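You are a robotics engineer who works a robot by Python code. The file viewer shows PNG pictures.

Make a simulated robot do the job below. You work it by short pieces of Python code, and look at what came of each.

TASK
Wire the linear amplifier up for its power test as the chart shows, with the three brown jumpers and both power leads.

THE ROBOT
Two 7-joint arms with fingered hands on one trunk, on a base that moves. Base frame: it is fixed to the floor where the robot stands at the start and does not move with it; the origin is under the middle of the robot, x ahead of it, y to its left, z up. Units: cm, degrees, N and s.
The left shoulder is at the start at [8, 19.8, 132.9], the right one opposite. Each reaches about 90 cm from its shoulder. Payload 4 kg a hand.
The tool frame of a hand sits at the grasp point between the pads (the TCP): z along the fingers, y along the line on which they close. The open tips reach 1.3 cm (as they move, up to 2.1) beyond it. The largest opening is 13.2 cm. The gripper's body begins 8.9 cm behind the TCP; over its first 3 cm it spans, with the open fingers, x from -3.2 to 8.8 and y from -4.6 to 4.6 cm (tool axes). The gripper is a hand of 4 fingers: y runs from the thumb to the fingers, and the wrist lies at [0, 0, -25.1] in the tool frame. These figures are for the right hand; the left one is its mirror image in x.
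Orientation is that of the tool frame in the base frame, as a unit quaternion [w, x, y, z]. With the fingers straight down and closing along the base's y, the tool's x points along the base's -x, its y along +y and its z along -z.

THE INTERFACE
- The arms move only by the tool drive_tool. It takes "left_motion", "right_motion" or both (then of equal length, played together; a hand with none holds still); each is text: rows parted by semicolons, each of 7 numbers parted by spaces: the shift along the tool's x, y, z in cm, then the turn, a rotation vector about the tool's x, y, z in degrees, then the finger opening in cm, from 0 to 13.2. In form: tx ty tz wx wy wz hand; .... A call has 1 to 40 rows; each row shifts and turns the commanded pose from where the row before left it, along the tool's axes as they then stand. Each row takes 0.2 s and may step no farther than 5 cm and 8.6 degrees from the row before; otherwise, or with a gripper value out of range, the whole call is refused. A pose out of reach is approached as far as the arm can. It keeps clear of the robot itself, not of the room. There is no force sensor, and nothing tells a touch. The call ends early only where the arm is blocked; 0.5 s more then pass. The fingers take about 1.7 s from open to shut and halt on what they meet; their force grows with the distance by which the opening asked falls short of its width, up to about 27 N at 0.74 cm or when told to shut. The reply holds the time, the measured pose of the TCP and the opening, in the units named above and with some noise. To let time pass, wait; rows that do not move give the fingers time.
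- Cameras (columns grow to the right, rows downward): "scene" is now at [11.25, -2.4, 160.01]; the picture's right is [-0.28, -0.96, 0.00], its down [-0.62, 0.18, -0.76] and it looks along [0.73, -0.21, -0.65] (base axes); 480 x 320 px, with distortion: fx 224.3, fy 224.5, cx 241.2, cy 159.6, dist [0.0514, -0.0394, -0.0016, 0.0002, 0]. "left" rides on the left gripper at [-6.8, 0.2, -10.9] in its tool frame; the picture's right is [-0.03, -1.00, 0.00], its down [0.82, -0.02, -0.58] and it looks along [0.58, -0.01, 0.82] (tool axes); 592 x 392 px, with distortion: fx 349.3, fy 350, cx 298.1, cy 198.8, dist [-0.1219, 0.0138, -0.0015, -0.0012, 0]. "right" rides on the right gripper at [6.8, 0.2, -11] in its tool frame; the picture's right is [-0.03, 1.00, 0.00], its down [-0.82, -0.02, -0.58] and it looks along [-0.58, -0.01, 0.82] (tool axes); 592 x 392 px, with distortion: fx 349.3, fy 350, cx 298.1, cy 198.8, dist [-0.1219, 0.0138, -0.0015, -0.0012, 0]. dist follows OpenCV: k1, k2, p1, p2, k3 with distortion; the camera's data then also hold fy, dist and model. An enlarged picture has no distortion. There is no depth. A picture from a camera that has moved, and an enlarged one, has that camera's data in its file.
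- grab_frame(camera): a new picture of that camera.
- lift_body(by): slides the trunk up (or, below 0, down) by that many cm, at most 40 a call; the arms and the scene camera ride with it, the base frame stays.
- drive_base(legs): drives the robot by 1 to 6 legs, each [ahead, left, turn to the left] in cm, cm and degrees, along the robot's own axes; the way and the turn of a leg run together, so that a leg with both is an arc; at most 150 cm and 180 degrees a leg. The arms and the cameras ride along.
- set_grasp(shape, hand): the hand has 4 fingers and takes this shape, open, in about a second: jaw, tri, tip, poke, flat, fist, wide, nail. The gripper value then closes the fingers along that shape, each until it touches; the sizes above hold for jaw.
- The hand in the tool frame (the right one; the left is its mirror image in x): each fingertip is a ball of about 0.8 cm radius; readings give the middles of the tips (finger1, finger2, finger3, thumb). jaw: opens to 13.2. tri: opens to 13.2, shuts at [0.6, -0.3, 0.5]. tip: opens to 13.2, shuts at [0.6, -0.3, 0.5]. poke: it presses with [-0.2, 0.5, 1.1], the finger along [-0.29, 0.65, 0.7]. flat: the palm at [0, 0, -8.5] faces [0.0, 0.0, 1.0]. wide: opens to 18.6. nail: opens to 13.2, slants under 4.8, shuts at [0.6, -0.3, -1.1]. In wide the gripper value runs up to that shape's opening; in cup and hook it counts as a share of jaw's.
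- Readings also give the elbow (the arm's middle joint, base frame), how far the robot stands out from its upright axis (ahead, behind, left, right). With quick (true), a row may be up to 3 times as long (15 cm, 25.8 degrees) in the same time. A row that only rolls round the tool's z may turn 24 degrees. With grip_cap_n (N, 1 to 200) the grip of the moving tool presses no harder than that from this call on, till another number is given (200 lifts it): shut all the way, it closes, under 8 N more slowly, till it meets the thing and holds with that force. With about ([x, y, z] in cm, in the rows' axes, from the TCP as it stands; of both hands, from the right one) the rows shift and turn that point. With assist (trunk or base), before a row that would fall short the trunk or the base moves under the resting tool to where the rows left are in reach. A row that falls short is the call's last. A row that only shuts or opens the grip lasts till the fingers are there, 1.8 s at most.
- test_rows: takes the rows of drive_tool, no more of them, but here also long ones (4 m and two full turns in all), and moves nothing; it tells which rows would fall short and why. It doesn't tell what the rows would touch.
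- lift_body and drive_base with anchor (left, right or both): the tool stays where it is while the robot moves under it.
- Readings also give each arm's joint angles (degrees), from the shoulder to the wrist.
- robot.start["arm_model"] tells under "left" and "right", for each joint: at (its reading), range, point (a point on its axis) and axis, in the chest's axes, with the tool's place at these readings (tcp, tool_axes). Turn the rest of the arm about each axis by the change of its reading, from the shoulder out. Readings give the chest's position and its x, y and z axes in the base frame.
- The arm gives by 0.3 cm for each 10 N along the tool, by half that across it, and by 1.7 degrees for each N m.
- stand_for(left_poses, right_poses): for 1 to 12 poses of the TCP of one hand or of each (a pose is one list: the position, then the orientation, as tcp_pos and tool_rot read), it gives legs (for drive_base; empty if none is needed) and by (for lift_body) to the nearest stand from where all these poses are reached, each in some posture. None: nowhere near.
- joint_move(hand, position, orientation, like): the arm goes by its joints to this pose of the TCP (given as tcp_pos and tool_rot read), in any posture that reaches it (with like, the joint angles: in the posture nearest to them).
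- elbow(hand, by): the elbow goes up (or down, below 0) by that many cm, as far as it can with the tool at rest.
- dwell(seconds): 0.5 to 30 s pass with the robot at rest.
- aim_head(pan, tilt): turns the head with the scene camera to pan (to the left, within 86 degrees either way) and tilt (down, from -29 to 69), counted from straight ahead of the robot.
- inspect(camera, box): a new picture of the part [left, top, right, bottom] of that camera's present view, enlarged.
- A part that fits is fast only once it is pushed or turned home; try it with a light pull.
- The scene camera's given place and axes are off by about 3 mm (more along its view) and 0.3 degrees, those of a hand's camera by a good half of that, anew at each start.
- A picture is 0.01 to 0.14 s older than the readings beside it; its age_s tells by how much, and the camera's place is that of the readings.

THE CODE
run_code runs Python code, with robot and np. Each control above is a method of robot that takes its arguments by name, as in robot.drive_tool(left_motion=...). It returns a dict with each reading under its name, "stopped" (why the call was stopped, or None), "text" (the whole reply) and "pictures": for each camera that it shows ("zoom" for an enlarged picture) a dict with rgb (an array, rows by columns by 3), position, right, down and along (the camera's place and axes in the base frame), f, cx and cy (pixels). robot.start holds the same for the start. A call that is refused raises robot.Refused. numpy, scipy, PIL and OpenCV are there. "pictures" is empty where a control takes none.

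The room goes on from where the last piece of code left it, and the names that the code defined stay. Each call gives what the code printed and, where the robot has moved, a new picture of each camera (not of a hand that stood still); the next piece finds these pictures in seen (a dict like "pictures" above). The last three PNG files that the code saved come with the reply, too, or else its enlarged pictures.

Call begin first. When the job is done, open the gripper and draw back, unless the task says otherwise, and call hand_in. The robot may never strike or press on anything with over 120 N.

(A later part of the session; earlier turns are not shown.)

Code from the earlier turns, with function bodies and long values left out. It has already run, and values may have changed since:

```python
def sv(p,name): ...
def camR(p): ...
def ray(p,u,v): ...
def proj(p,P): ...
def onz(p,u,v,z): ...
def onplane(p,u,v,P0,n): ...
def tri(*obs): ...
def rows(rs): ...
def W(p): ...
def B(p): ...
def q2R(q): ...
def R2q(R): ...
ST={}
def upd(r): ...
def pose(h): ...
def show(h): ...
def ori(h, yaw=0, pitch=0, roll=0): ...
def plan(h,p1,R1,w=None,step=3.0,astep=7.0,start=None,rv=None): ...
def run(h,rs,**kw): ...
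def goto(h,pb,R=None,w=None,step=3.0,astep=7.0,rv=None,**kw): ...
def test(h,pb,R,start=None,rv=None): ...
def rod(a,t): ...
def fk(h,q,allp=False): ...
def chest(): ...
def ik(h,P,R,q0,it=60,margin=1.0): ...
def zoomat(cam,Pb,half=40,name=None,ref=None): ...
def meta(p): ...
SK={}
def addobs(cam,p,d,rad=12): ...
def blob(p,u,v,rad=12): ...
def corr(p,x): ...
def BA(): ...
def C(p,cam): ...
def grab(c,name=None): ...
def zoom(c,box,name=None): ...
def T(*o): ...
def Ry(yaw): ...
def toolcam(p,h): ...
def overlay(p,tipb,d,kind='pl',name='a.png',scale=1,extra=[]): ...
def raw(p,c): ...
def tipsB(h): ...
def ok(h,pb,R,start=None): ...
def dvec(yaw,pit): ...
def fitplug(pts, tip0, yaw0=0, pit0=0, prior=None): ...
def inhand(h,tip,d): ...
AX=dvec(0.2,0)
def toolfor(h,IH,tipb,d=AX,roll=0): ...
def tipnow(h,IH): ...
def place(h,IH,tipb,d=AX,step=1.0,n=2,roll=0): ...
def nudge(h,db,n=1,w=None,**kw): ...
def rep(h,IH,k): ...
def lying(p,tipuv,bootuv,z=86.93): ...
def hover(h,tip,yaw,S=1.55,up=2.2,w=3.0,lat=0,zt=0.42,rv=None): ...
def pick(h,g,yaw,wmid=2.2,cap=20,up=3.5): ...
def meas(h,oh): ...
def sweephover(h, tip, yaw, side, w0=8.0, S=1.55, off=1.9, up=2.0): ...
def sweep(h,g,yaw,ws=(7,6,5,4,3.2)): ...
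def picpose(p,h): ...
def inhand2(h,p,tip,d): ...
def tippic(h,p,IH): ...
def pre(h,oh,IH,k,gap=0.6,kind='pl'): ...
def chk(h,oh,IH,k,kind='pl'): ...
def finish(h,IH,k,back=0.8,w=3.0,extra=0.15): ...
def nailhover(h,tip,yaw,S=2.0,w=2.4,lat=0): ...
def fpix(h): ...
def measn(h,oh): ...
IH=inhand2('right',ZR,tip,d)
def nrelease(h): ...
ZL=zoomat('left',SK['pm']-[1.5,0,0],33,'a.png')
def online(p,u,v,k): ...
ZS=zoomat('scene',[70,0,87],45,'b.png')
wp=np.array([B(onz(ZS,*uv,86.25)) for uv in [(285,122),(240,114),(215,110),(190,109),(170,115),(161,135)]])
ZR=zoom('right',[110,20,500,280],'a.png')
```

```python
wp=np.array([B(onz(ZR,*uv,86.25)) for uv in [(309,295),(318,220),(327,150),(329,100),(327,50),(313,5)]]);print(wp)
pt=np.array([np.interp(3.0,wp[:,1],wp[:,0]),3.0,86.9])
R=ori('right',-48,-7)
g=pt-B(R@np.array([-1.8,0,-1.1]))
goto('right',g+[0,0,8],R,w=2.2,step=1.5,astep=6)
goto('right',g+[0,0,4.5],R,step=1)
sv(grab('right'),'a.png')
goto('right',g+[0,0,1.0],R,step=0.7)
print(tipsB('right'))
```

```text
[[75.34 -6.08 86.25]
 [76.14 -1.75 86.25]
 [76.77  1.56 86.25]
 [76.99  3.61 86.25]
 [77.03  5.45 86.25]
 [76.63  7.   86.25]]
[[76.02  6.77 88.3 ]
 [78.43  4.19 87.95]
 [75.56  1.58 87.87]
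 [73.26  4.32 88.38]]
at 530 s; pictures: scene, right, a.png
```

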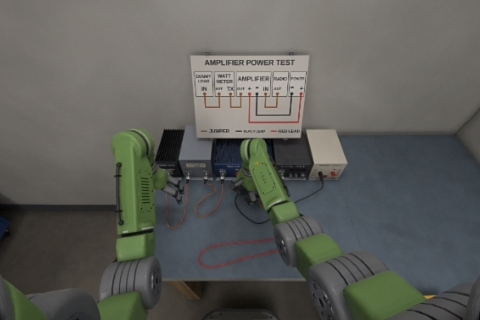

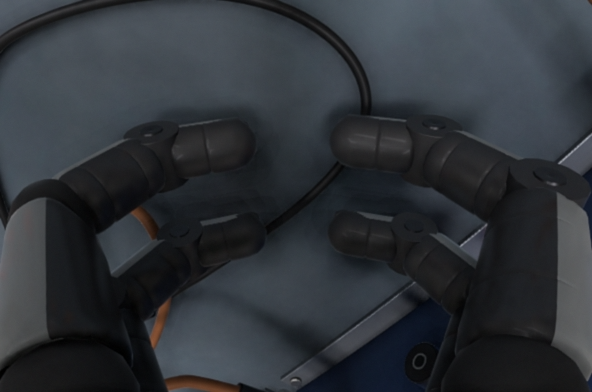

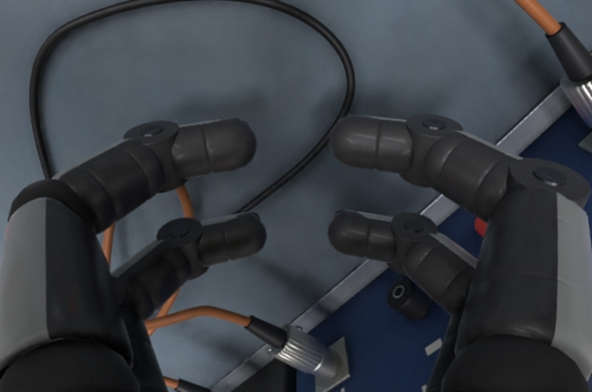

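```python
nudge('right',[0,0,-1.15],n=4);print(tipsB('right'))
run('right',[[0,0,0,0,0,0,0]]*3,grip_cap_n=6)
print(ST['right_width'],ST['right_fingertips'])
zoom('right',[130,80,460,300],'a.png')
nudge('right',[0,0,1.2],n=3)
zoom('right',[130,80,460,300],'b.png')
```

```text
[[75.96  6.92 87.27]
 [78.37  4.33 86.93]
 [75.5   1.73 86.85]
 [73.2   4.47 87.35]]
0.0 [[1.75, 0.47, -0.92], [-1.77, 0.69, -1.01], [-1.78, -0.65, -1.01], [1.8, -0.54, -1.03]]
at 534 s; pictures: scene, right, a.png, b.png
```

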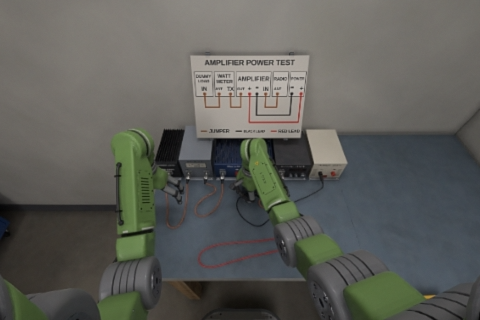

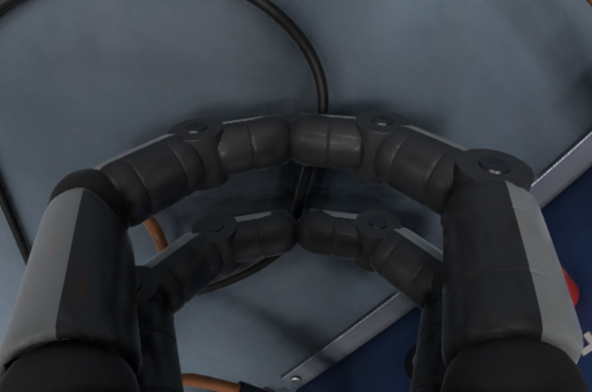

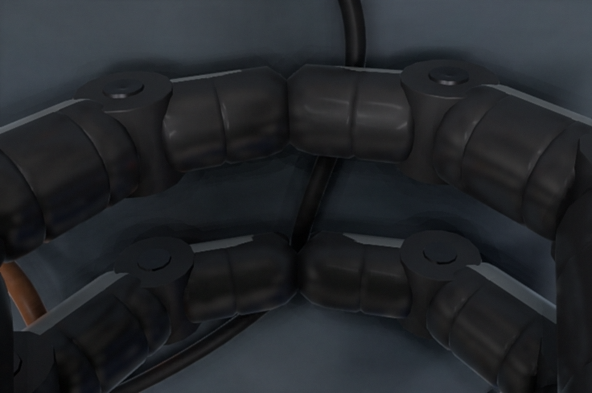

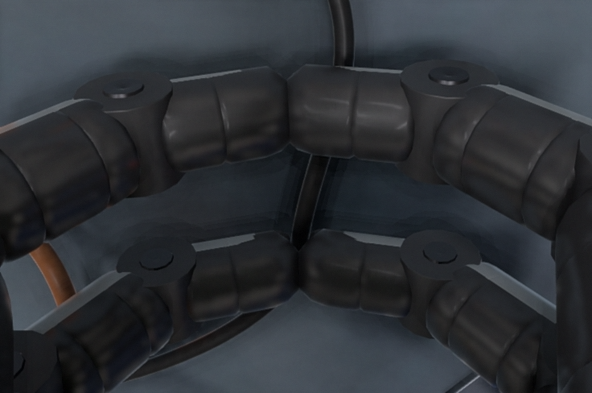

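```python
nudge('right',[-3,3,1.0],n=6)
nudge('right',[-5,4,0],n=8)
sv(grab('right'),'a.png')
nudge('right',[-5,3,0],n=8)
print(tipsB('right'))
```

```text
[[61.95 15.87 89.07]
 [64.47 13.43 88.74]
 [63.49 12.51 88.74]
 [61.18 15.21 89.19]]
at 542 s; pictures: scene, right, a.png
```

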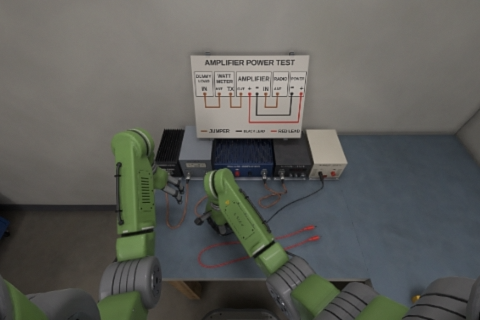

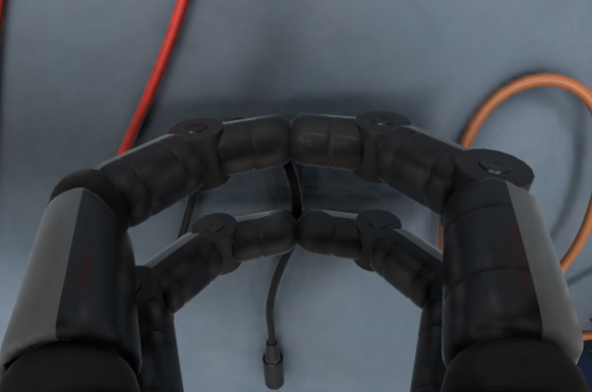

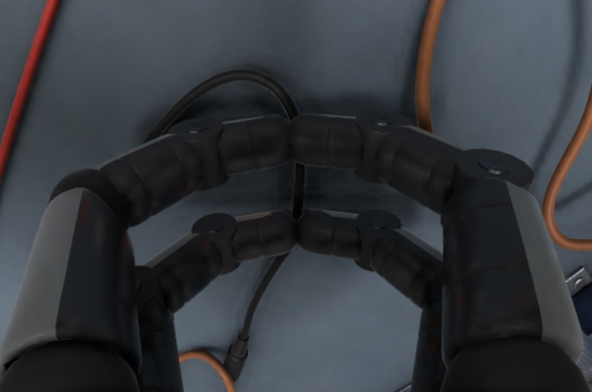

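```python
nudge('right',[0,0,-1.5],n=3)
run('right',[[0,0,0,0,0,0,2.2]]*2)
nudge('right',[0,0,5],n=4)
goto('right',[68,6,94],ori('right',-50),w=4,step=2)
ZR=zoom('right',[110,20,500,280],'a.png')
```

```text
at 550 s; pictures: scene, right, a.png
```

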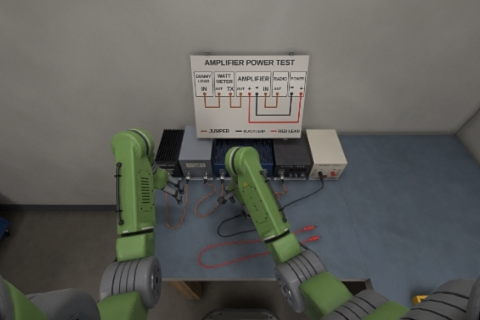

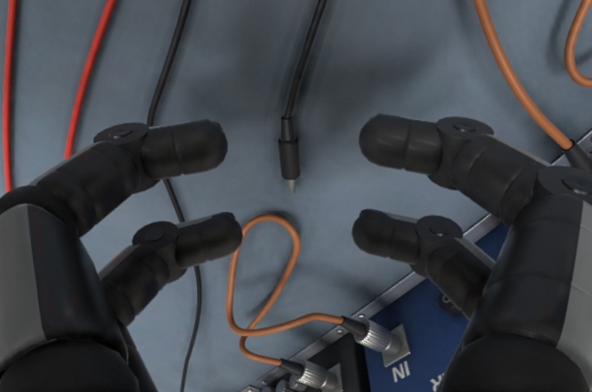

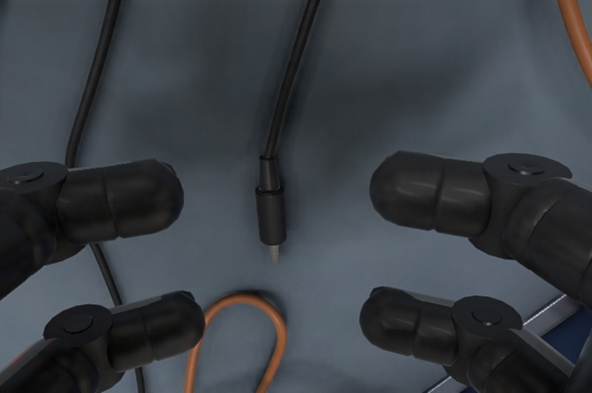

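```python
tip,yaw=lying(ZR,(275,263),(268,157),z=86.7)
g=nailhover('right',tip,yaw,S=2.1)
ZR=zoom('right',[180,110,420,270],'a.png')
```

```text
tip [71.44  1.13 86.7 ] len 5.059587486997057 yaw -48.954405990307535
at 552 s; pictures: scene, right, a.png
```

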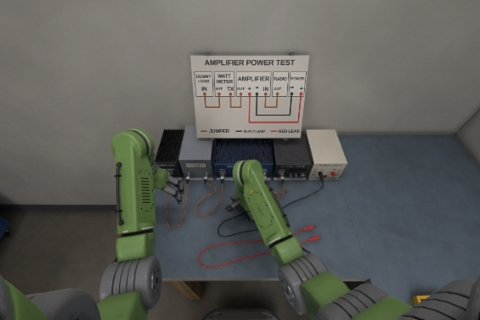

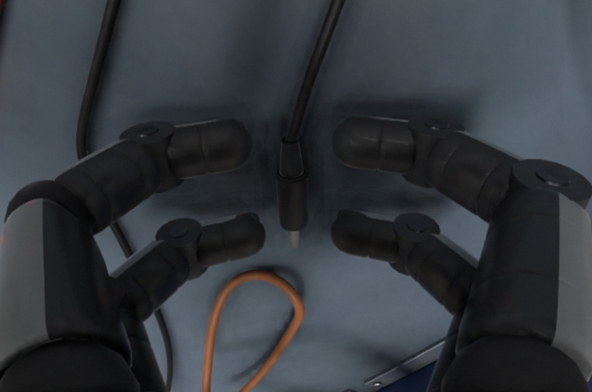

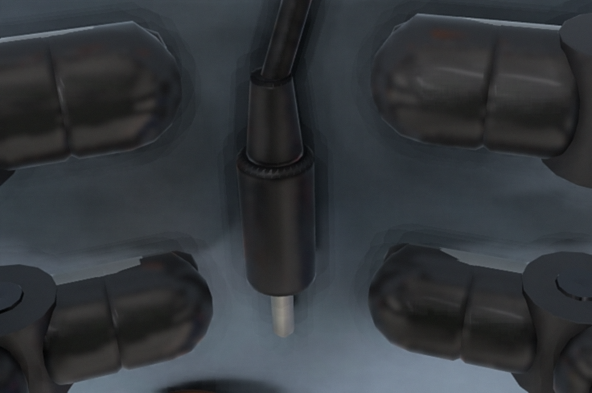

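```python
def npick(h,g,yaw,lat=0):
    g=g+Ry(yaw+90)*lat
    goto(h,g+[0,0,0.4],ori(h,yaw),step=0.5)
    z=B(pose(h)[0])[2]
    nudge(h,[0,0,-0.55],n=3);print('down',z,B(pose(h)[0])[2])
    run(h,[[0,0,0,0,0,0,0]]*3,grip_cap_n=6)
    print(ST[h+'_width'],ST[h+'_fingertips'],B(pose(h)[0]))
    nudge(h,[0,0,4],n=5)
    run(h,[[0,0,0,0,0,0,0]]*3,grip_cap_n=16)
    print(ST[h+'_width'],ST[h+'_fingertips'])
npick('right',g,yaw,-0.1)
zoom('right',[180,120,420,280],'c.png')
goto('right',[69,3.5,91],ori('right',0),step=1,astep=4)
goto('left',[72,26,100],ori('left',-40,8),step=2,astep=6,w=11)
goto('left',[74.5,19,96.5],ori('left',-88,22),step=2,astep=6)
upd(robot.dwell(seconds=0.5));print(ST['right_fingertips'])
ZL,ZR=measn('right','left')
```

```text
down 86.12 85.77
0.26 [[1.82, 0.63, -0.94], [-1.83, 1.07, -1.2], [-1.78, -1.22, -1.14], [1.81, -0.89, -0.97]] [68.79  4.12 85.8 ]
0.26 [[1.82, 0.63, -0.94], [-1.83, 1.07, -1.2], [-1.78, -1.22, -1.14], [1.81, -0.89, -0.97]]
[[1.8, 0.5, -0.95], [-1.8, 1.03, -1.21], [-1.78, -1.22, -1.14], [1.81, -0.73, -1.11]]
at 566 s; pictures: scene, right, left, c.png, a.png, b.png
```

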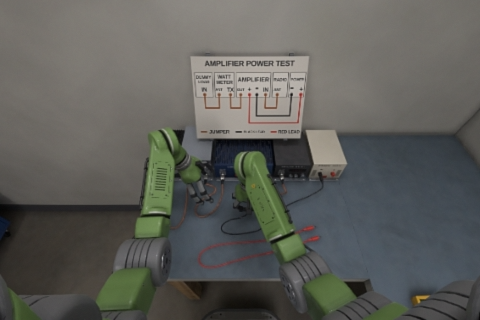

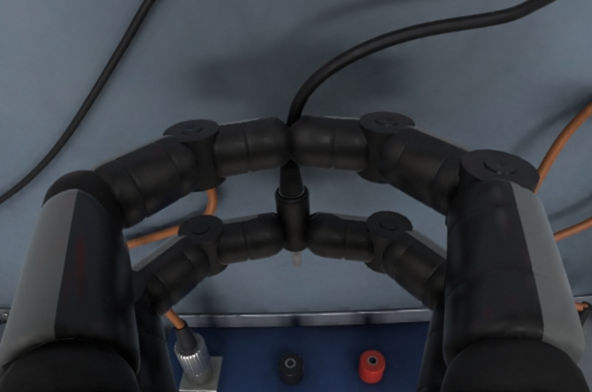

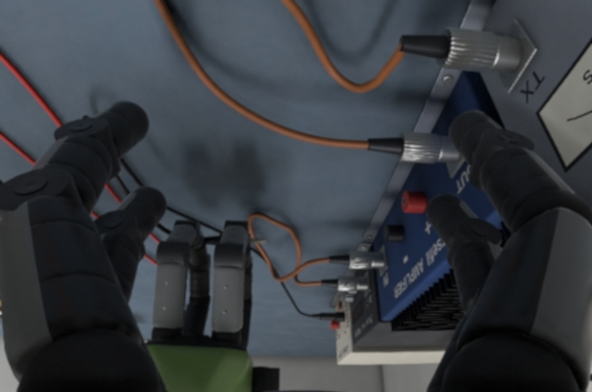

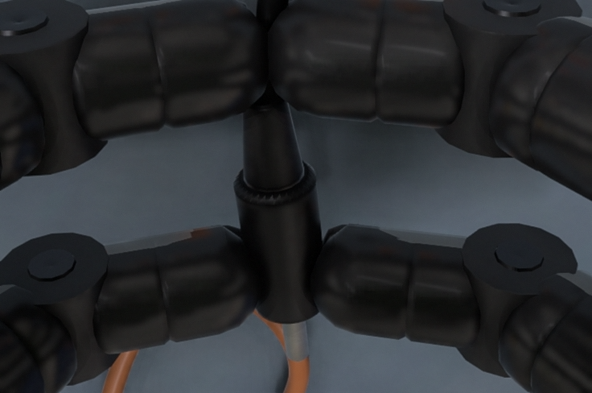

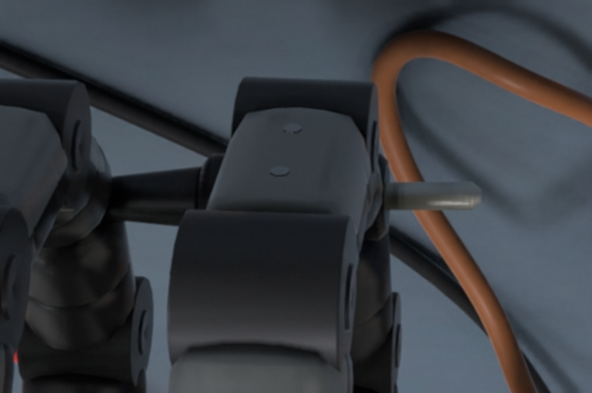

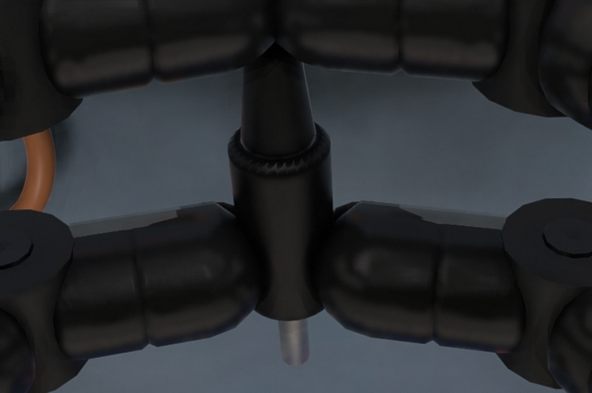

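```python
tip,d=fitplug([(ZL,481,195,0),(ZL,115,199,None),(ZL,195,197,None),(ZR,295,357,0.1),(ZR,279,147,3.75),(ZR,274,50,None)],[73,3.5,91.9])
IH=inhand2('right',ZR,tip,d);print(IH)
place('right',IH,SK['am']+[-3,0,0.6],n=1)
ZL,ZR=pre('right','left',IH,'am',0.6,'bn')
```

```text
fit [72.84  3.52 91.92  0.88 -2.92] res [ 0.   -0.02 -0.   -0.01 -0.01  0.03  0.01 -0.02 -0.  ]
(array([-3.82, -0.02, -0.89]), array([-1.  ,  0.02,  0.05]))
tip [80.08  2.76 91.07] err [0.02 0.02 0.05] dir [-0.04  0.07]
tip [82.51  2.64 90.51] err [ 0.04 -0.1   0.09] dir [ 0.41 -0.04]
by picture [-0.55  0.05 -0.02]
at 573 s; pictures: scene, right, b.png, a.png
```

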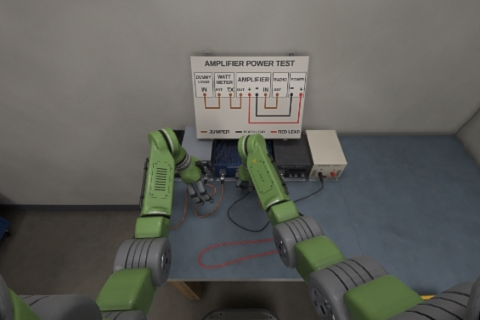

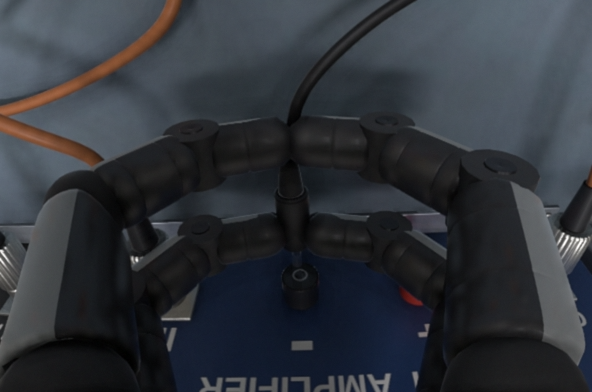

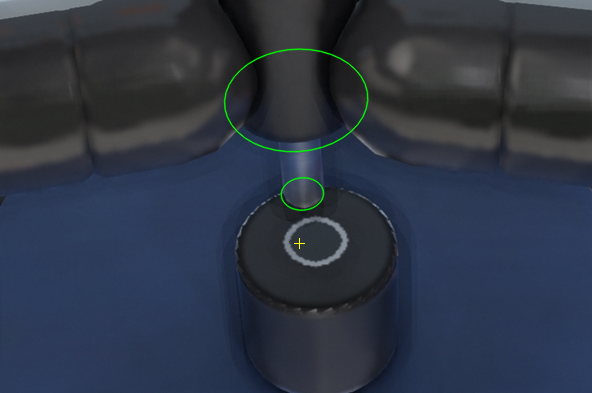

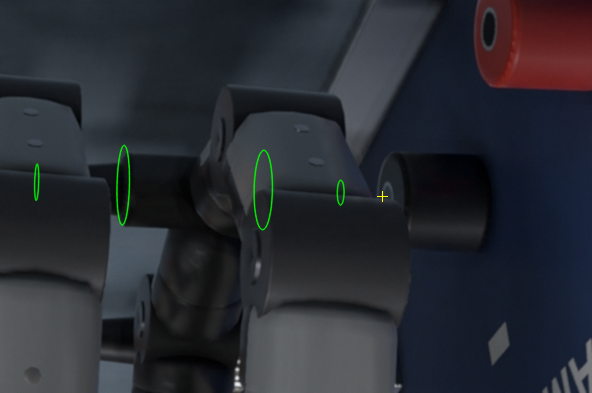

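```python
nudge('right',[0.3,0.10,0])
for i in range(3):
    nudge('right',AX*0.25);rep('right',IH,'am')
ZR=zoomat('right',SK['am']-[0.7,0,0],45,'a.png')
```

```text
tip-socket [ 0.08  0.11 -0.06] dir [ 0.41 -0.04] w 0.01
tip-socket [0.31 0.14 0.01] dir [ 0.41 -0.04] w 0.01
tip-socket [ 0.41  0.03 -0.04] dir [ 0.41 -0.04] w 0.05
at 578 s; pictures: scene, right, a.png
```

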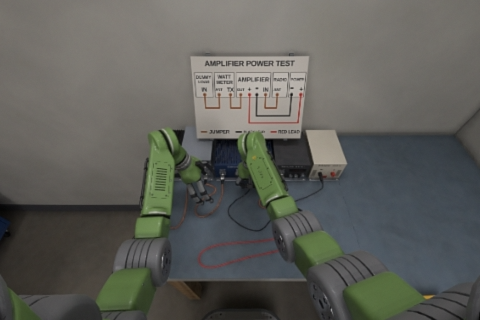

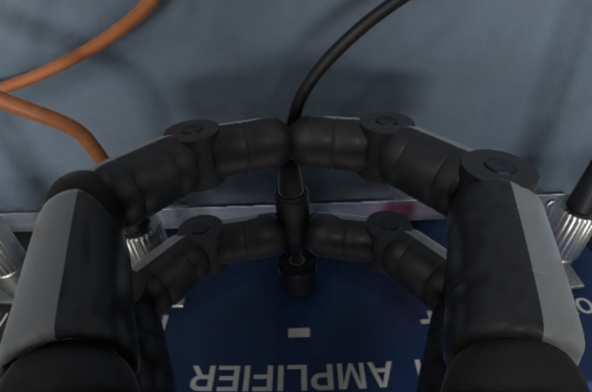

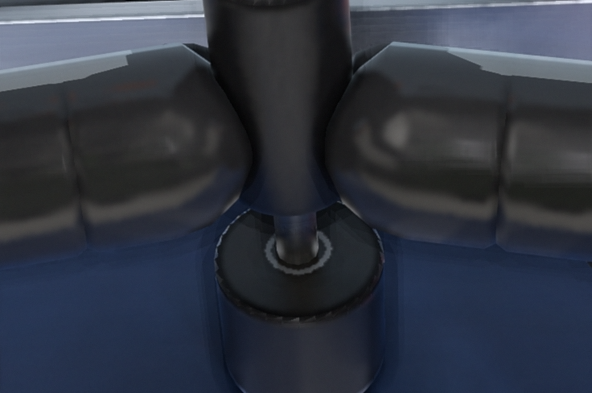

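```python
run('right',[[0,0,0,0,0,0,0]],grip_cap_n=18)
for i in range(6):
    nudge('right',AX*0.2);rep('right',IH,'am')
zoom('right',[215,180,380,290],'a.png')
for i in range(2):
    nudge('right',AX*0.17);rep('right',IH,'am')
    zoom('right',[215,180,380,290],'bc'[i]+'.png')
```

```text
tip-socket [0.66 0.02 0.01] dir [ 0.41 -0.04] w 0.04
tip-socket [ 0.8   0.02 -0.06] dir [ 0.41 -0.04] w 0.04
tip-socket [0.9  0.09 0.02] dir [ 0.41 -0.04] w 0.04
tip-socket [ 0.93  0.02 -0.07] dir [ 0.41 -0.04] w 0.04
tip-socket [ 0.98  0.08 -0.05] dir [ 0.41 -0.03] w 0.04
tip-socket [ 1.36  0.17 -0.04] dir [ 0.3  -0.04] w 0.04
tip-socket [ 1.37  0.17 -0.04] dir [ 0.3  -0.04] w 0.04
tip-socket [ 1.39  0.19 -0.06] dir [ 0.41 -0.04] w 0.04
at 582 s; pictures: scene, right, a.png, b.png, c.png
```

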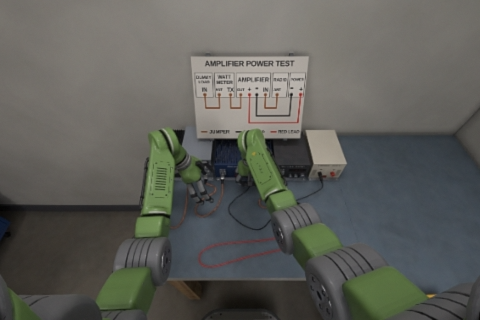

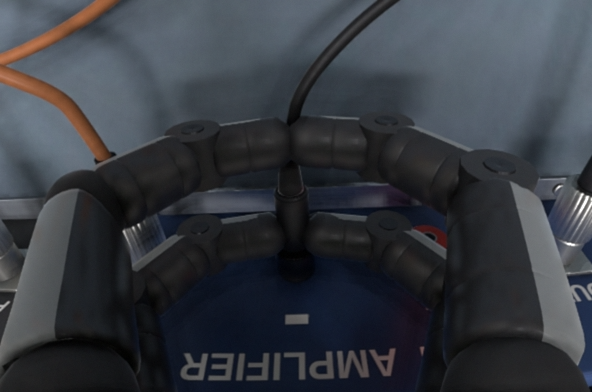

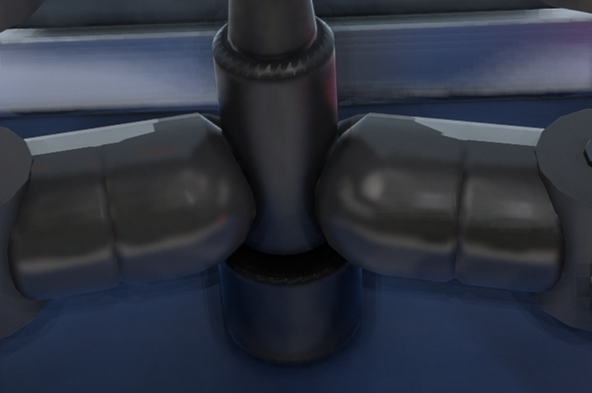

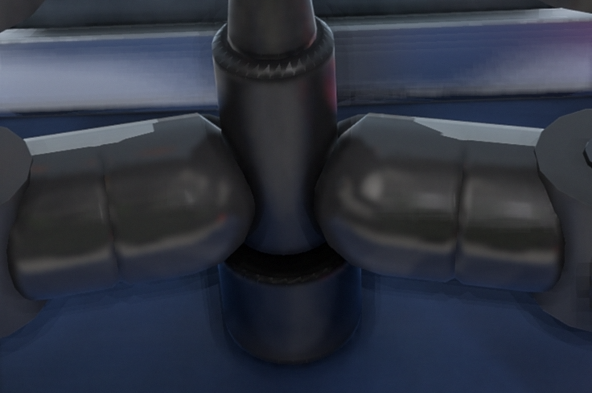

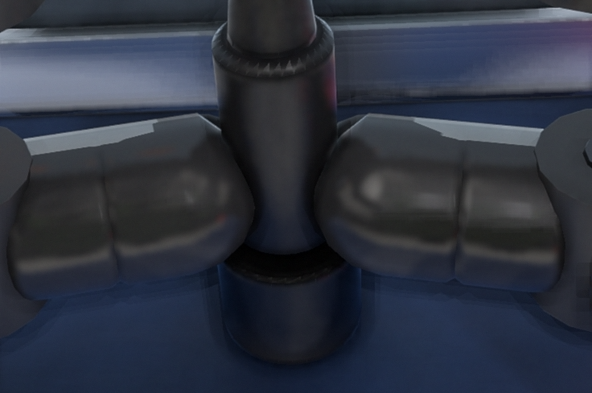

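```python
nudge('right',-AX*0.85,n=4);rep('right',IH,'am')
zoom('right',[215,180,380,290],'c.png')
nudge('right',AX*0.25)
nrelease('right')
goto('right',[70,-3,98],ori('right',0),step=2)
ZL=zoomat('left',SK['am']-[1.5,0,0],33,'a.png')
goto('left',[72,26,100],ori('left',-40,8),step=2,astep=6,w=11)
goto('left',[68,33,100],ori('left',0,0),step=2,astep=6)
goto('right',[62,-19,97],ori('right',-40),step=2,astep=6,w=4)
goto('right',[59,-15,94],ori('right',-72),step=2,astep=6,w=4)
show('right')
ZR=zoom('right',[110,40,500,300],'b.png')
```

```text
tip-socket [1.34 0.16 0.02] dir [0.52 0.2 ] w 0.03
right B pos [ 59.02 -15.04  93.99] x [-0.3   0.95 -0.01] z [ 0.   -0.01 -1.  ] w 3.86 j [2.4, -18.4, 27.3, 104.1, 119.2, 148.3, 99.4] t 598.0
at 598 s; pictures: scene, right, left, c.png, a.png, b.png
```

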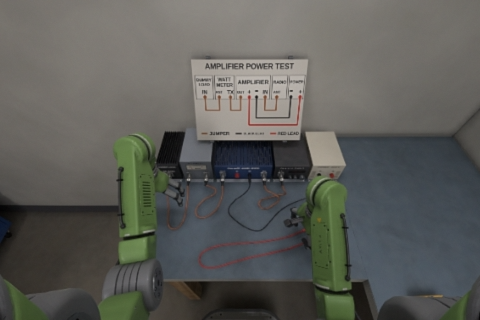

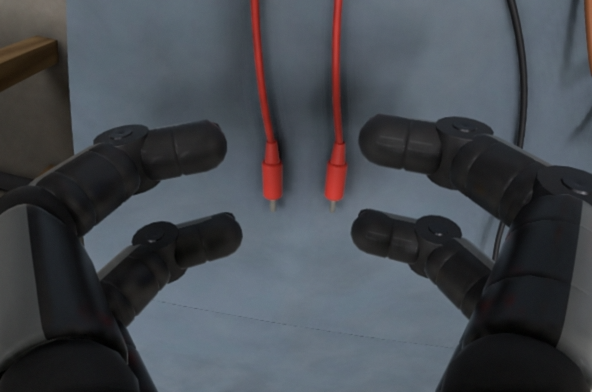

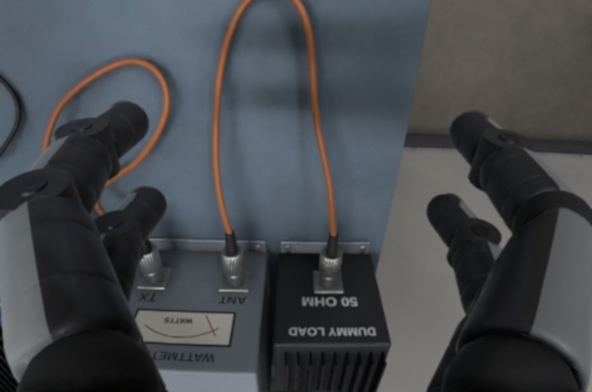

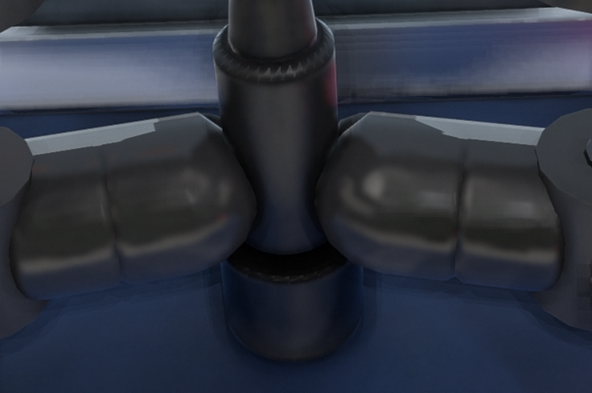

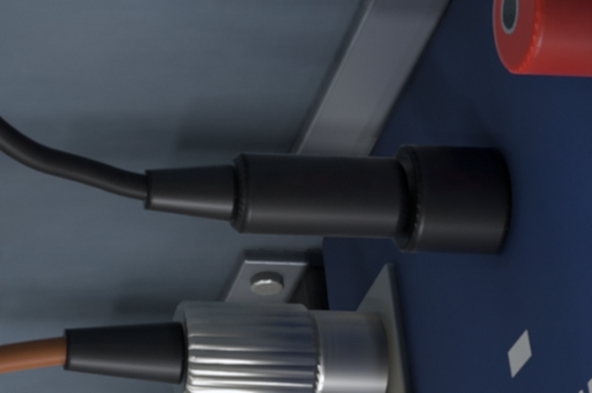

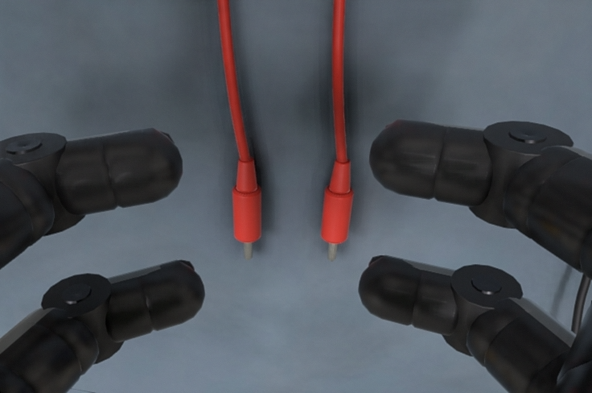

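```python
r1,y1=lying(ZR,(249,260),(246,161),z=86.7);r2,y2=lying(ZR,(332,260),(342,163),z=86.7)
mid=((r1-Ry(y1)*2.6)+(r2-Ry(y2)*2.6))/2;yaw=(y1+y2)/2;mid[2]=86.9
print(np.linalg.norm((r1-Ry(y1)*2.6)-(r2-Ry(y2)*2.6)))
R=ori('right',yaw,0,8)
run('right',[[0,0,0,0,0,0,9.0]]*2)
ft=np.array(ST['right_fingertips']);print(ft)
cand=[f for f in ft if f[0]<0 and B(R@f)@Ry(yaw+90)<0][0]
g=mid-B(R@cand)
goto('right',g+[0,0,2.2],R,step=1.5,astep=5);goto('right',g+[0,0,1.8],R)
print(tipsB('right'),mid);show('right')
```

```text
tip [ 59.65 -22.56  86.7 ] len 5.104916031918922 yaw -74.56032068834861
tip [ 63.37 -21.47  86.7 ] len 5.0178748262765955 yaw -74.9669329848627
3.895851100487522
[[ 1.82  5.31  0.72]
 [-1.79  5.33  0.5 ]
 [-1.76 -5.32  0.56]
 [ 1.87 -5.29  0.63]]
[[ 70.11 -13.16  90.06]
 [ 71.02 -16.65  90.3 ]
 [ 60.83 -19.34  88.77]
 [ 59.94 -15.82  88.68]] [ 60.83 -19.5   86.9 ]
right B pos [ 65.4  -16.3   90.05] x [-0.26  0.97 -0.01] z [ 0.14  0.03 -0.99] w 8.74 j [6.1, -7.2, 14.2, 101.0, 138.7, 125.3, 115.8] t 601.5
at 602 s; pictures: scene, right
```

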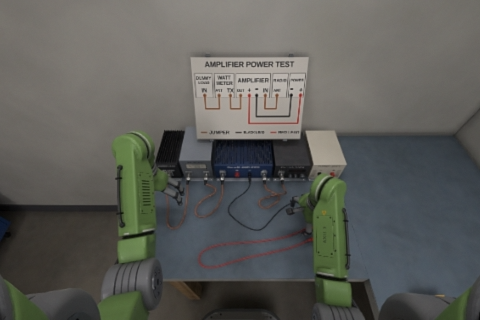

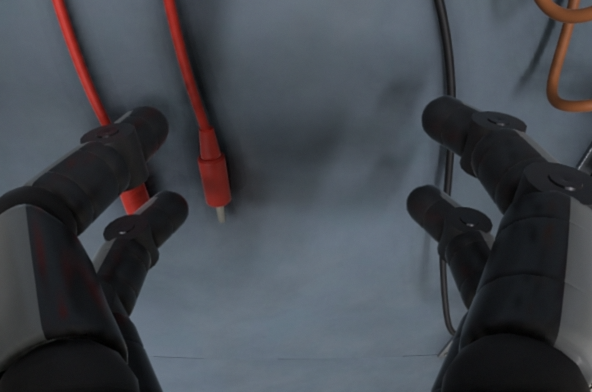

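```python
nudge('right',[0,0,-1.75],n=4);print(tipsB('right'))
nudge('right',Ry(yaw+90)*1.5+[0,0,-0.2],n=5,w=7.5)
nudge('right',Ry(yaw+90)*0.5,n=3,w=6.0)
print(tipsB('right'))
nudge('right',-Ry(yaw+90)*0.3)
nudge('right',[0,0,4],n=4)
goto('right',[64.5,-16.5,93],ori('right',-75),w=4,step=1.5)
ZR=zoom('right',[110,40,500,300],'b.png')
```

```text
[[ 70.18 -13.27  88.39]
 [ 71.1  -16.76  88.61]
 [ 60.9  -19.44  87.08]
 [ 60.01 -15.92  87.01]]
[[ 69.78 -13.2   88.77]
 [ 70.7  -16.74  88.8 ]
 [ 64.76 -18.23  87.94]
 [ 63.54 -14.9   87.66]]
at 608 s; pictures: scene, right, b.png
```

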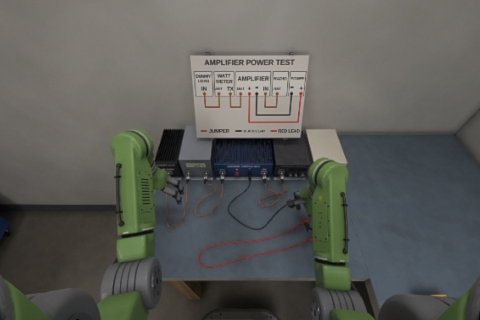

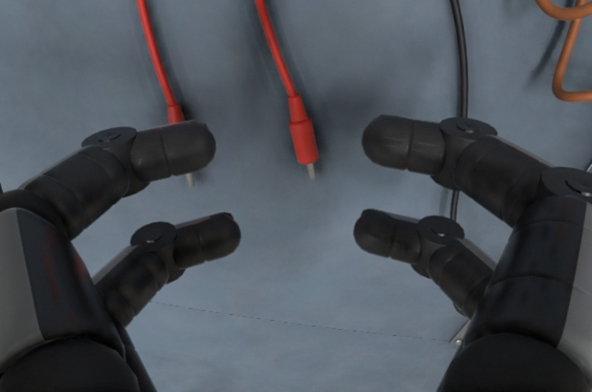

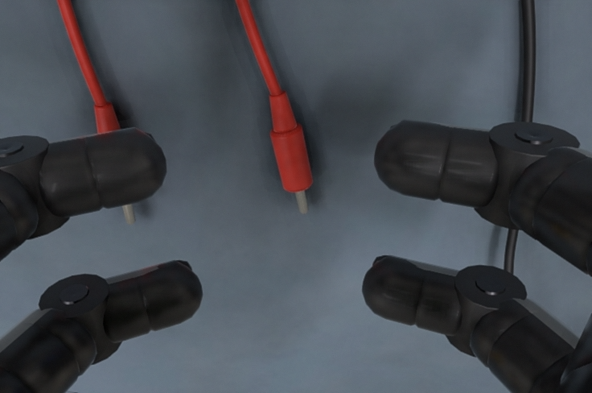

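```python
tip,yaw=lying(ZR,(305,214),(278,95),z=86.7)
g=nailhover('right',tip,yaw,S=2.1,w=2.3)
ZR=zoom('right',[180,110,420,270],'a.png');print(ST['right_fingertips'])
```

```text
tip [ 66.54 -20.42  86.7 ] len 5.106458318437277 yaw -64.21518618574346
[[1.81, 1.93, -1.11], [-1.83, 1.85, -1.07], [-1.74, -1.99, -1.1], [1.78, -1.87, -1.16]]
at 610 s; pictures: scene, right, a.png
```

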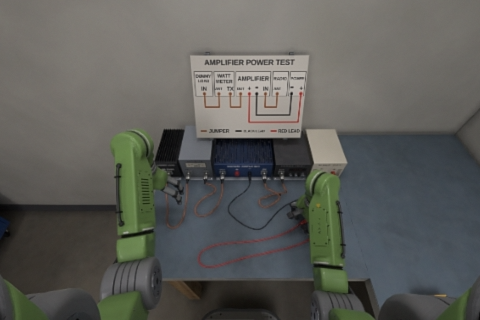

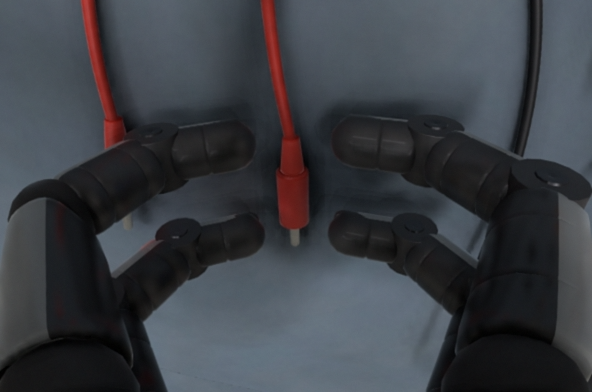

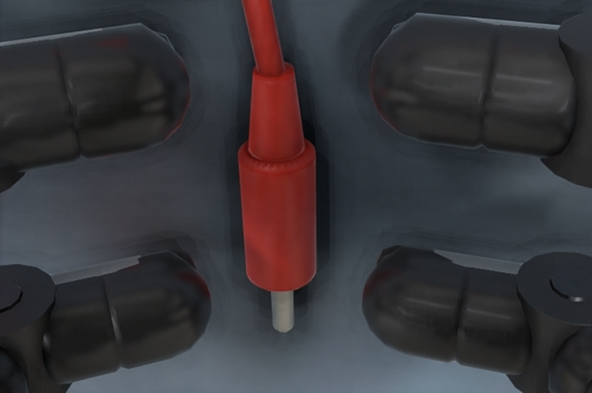

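```python
npick('right',g-Ry(yaw)*0.12,yaw,-0.08)
zoom('right',[180,120,420,280],'c.png')
goto('right',[67,-15,96],ori('right',-30),step=1.2,astep=4)
goto('right',[71,-3,97],ori('right',0),step=1.2,astep=4)
ZS=zoomat('scene',[62,0,87],60,'a.png')
goto('right',[70,8,94],ori('right',0),step=1.2,astep=4)
print(ST['right_fingertips'])
```

```text
down 86.21 85.65
0.63 [[1.79, 0.82, -1.13], [-1.78, 1.19, -1.12], [-1.86, -1.28, -1.13], [1.85, -1.05, -1.14]] [ 64.81 -16.83  85.67]
0.1 [[1.81, 0.6, -1.09], [-1.7, 1.04, -1.1], [-1.78, -1.2, -1.15], [1.74, -0.72, -1.1]]
[[1.81, 0.6, -1.09], [-1.7, 1.04, -1.1], [-1.78, -1.2, -1.15], [1.74, -0.72, -1.1]]
at 623 s; pictures: scene, right, c.png, a.png
```

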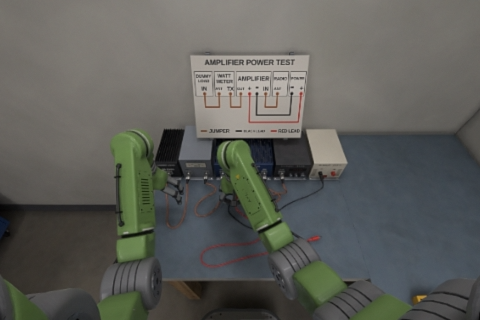

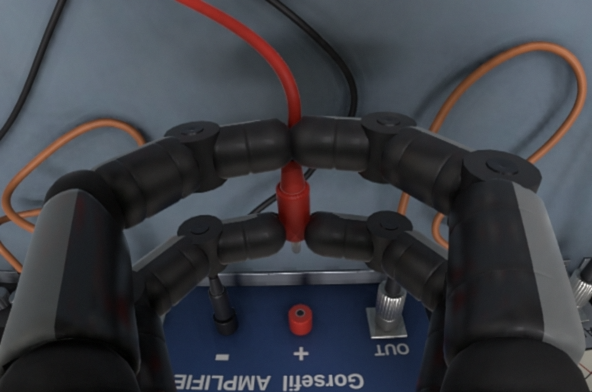

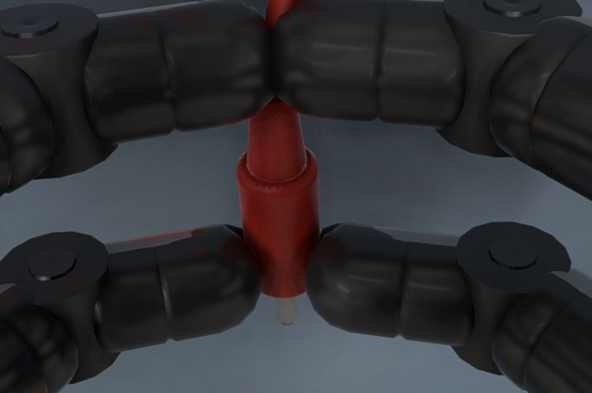

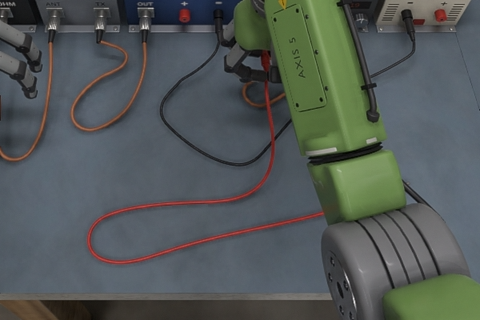

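```python
goto('right',[69.5,8,91.5],ori('right',0),step=1.0,astep=4)
goto('left',[72,29,100],ori('left',-40,8),step=2,astep=6,w=11)
goto('left',[74.5,24,96.5],ori('left',-88,22),step=2,astep=6)
upd(robot.dwell(seconds=0.5));print(ST['right_fingertips'])
ZL,ZR=measn('right','left')
```

```text
[[1.81, 0.6, -1.09], [-1.7, 1.04, -1.1], [-1.78, -1.2, -1.15], [1.74, -0.72, -1.1]]
at 628 s; pictures: scene, right, left, a.png, b.png
```

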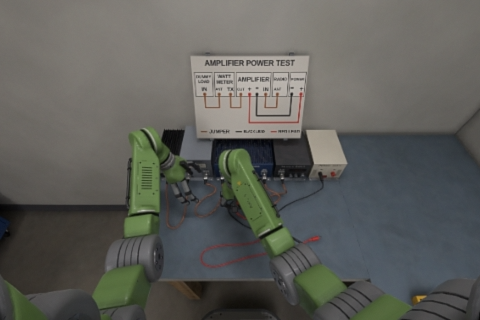

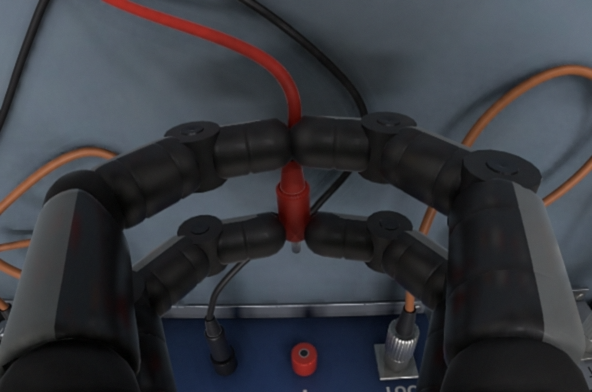

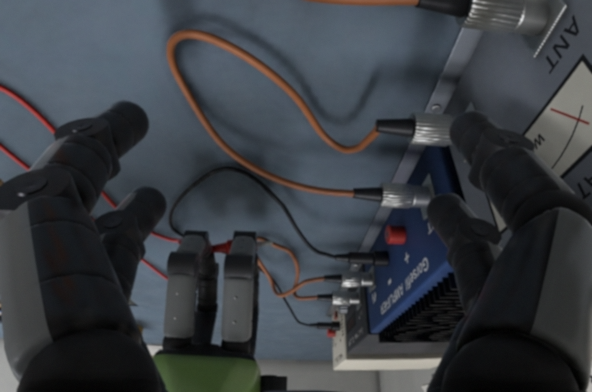

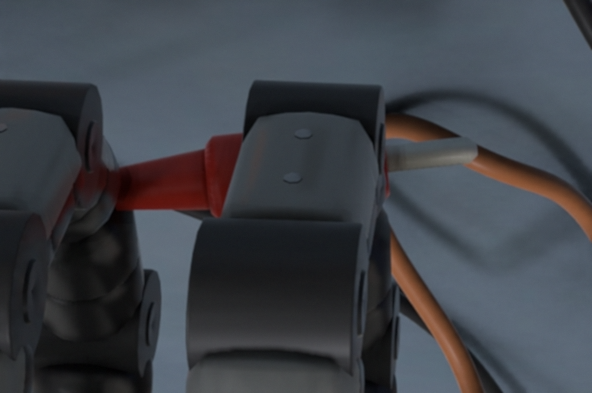

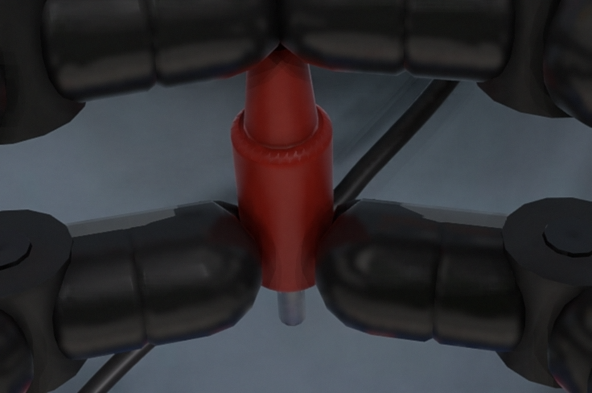

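```python
tip,d=fitplug([(ZL,478,150,0),(ZL,125,189,None),(ZL,200,180,None),(ZR,291,316,0.1),(ZR,282,133,3.75),(ZR,279,55,None)],[73,8,92],0,-9)
IH=inhand2('right',ZR,tip,d);print(IH)
place('right',IH,SK['ap']+[-4,0,1.5],n=1)
ZL,ZR=pre('right','left',IH,'ap',0.7,'bn')
```

```text
fit [73.28  7.67 91.48 -0.23 -9.8 ] res [ 0.03 -0.01 -0.01 -0.02 -0.01  0.01  0.01 -0.04  0.  ]
(array([-3.81, -0.07, -0.06]), array([-0.99, -0.  ,  0.17]))
tip [79.08  7.99 91.96] err [0.01 0.02 0.08] dir [-0.   -0.16]
tip [82.38  7.97 90.36] err [ 0.01  0.   -0.03] dir [-0.07  0.23]
by picture [-0.85 -0.04 -0.07]
at 632 s; pictures: scene, right, b.png, a.png
```

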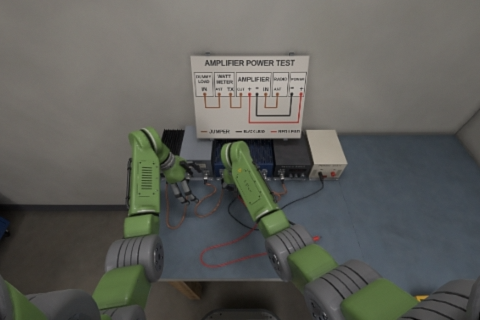

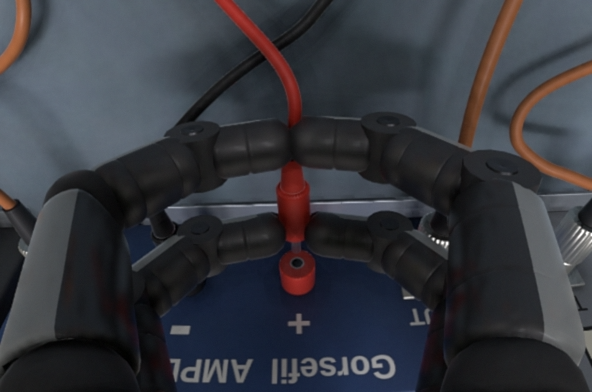

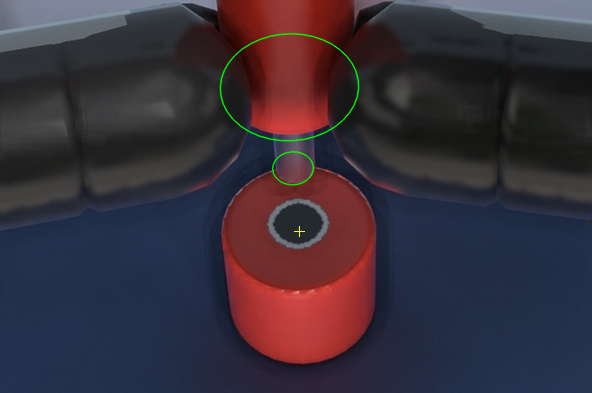

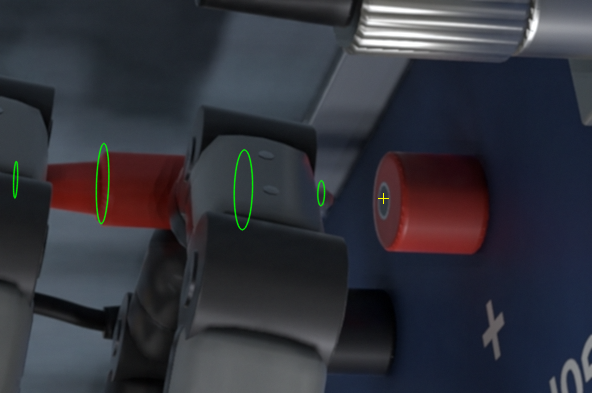

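```python
nudge('right',[0.35,0.01,0.01])
for i in range(3):
    nudge('right',AX*0.3);rep('right',IH,'ap')
ZR=zoomat('right',SK['ap']-[0.7,0,0],45,'a.png')
```

```text
tip-socket [-0.14 -0.05  0.1 ] dir [-0.08  0.36] w 0.13
tip-socket [ 0.16  0.02 -0.09] dir [-0.07  0.23] w 0.13
tip-socket [ 0.51  0.14 -0.06] dir [-0.07  0.23] w 0.12
at 634 s; pictures: scene, right, a.png
```

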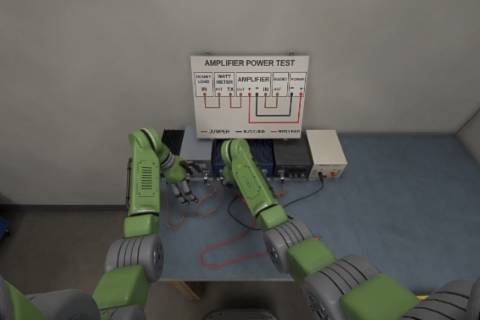

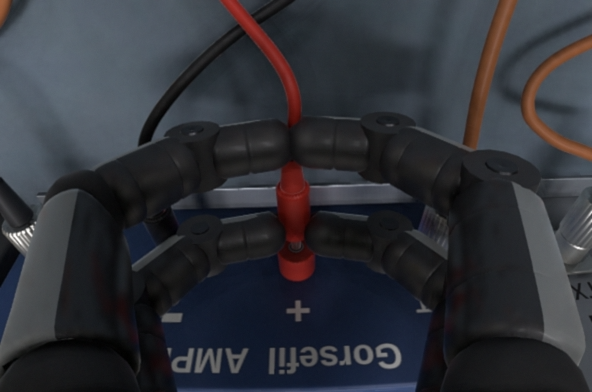

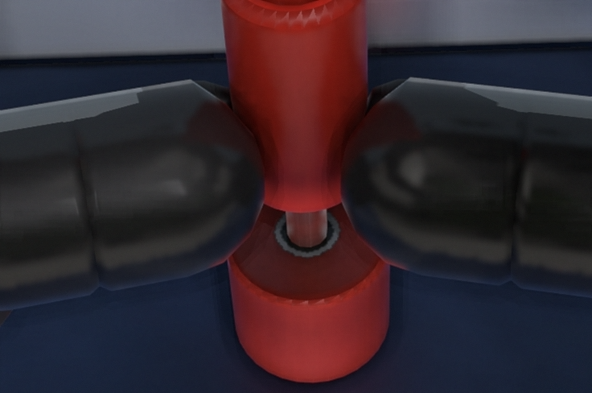

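```python
run('right',[[0,0,0,0,0,0,0]],grip_cap_n=18)
for i in range(6):
    nudge('right',AX*0.2);rep('right',IH,'ap')
zoom('right',[215,180,380,290],'a.png')
for i in range(2):
    nudge('right',AX*0.15);rep('right',IH,'ap')
    zoom('right',[215,180,380,290],'bc'[i]+'.png')
```

```text
tip-socket [ 0.71  0.   -0.04] dir [0.04 0.35] w 0.01
tip-socket [ 0.73  0.05 -0.02] dir [0.04 0.35] w 0.0
tip-socket [0.77 0.13 0.01] dir [-0.08  0.36] w 0.0
tip-socket [ 0.95  0.03 -0.04] dir [-0.07  0.23] w 0.0
tip-socket [ 1.12 -0.01  0.01] dir [-0.07  0.23] w 0.0
tip-socket [1.4  0.01 0.  ] dir [-0.07  0.23] w 0.0
tip-socket [ 1.47 -0.19 -0.09] dir [-0.08  0.12] w 0.0
tip-socket [ 1.48 -0.18 -0.09] dir [-0.08  0.12] w 0.0
at 639 s; pictures: scene, right, a.png, b.png, c.png
```

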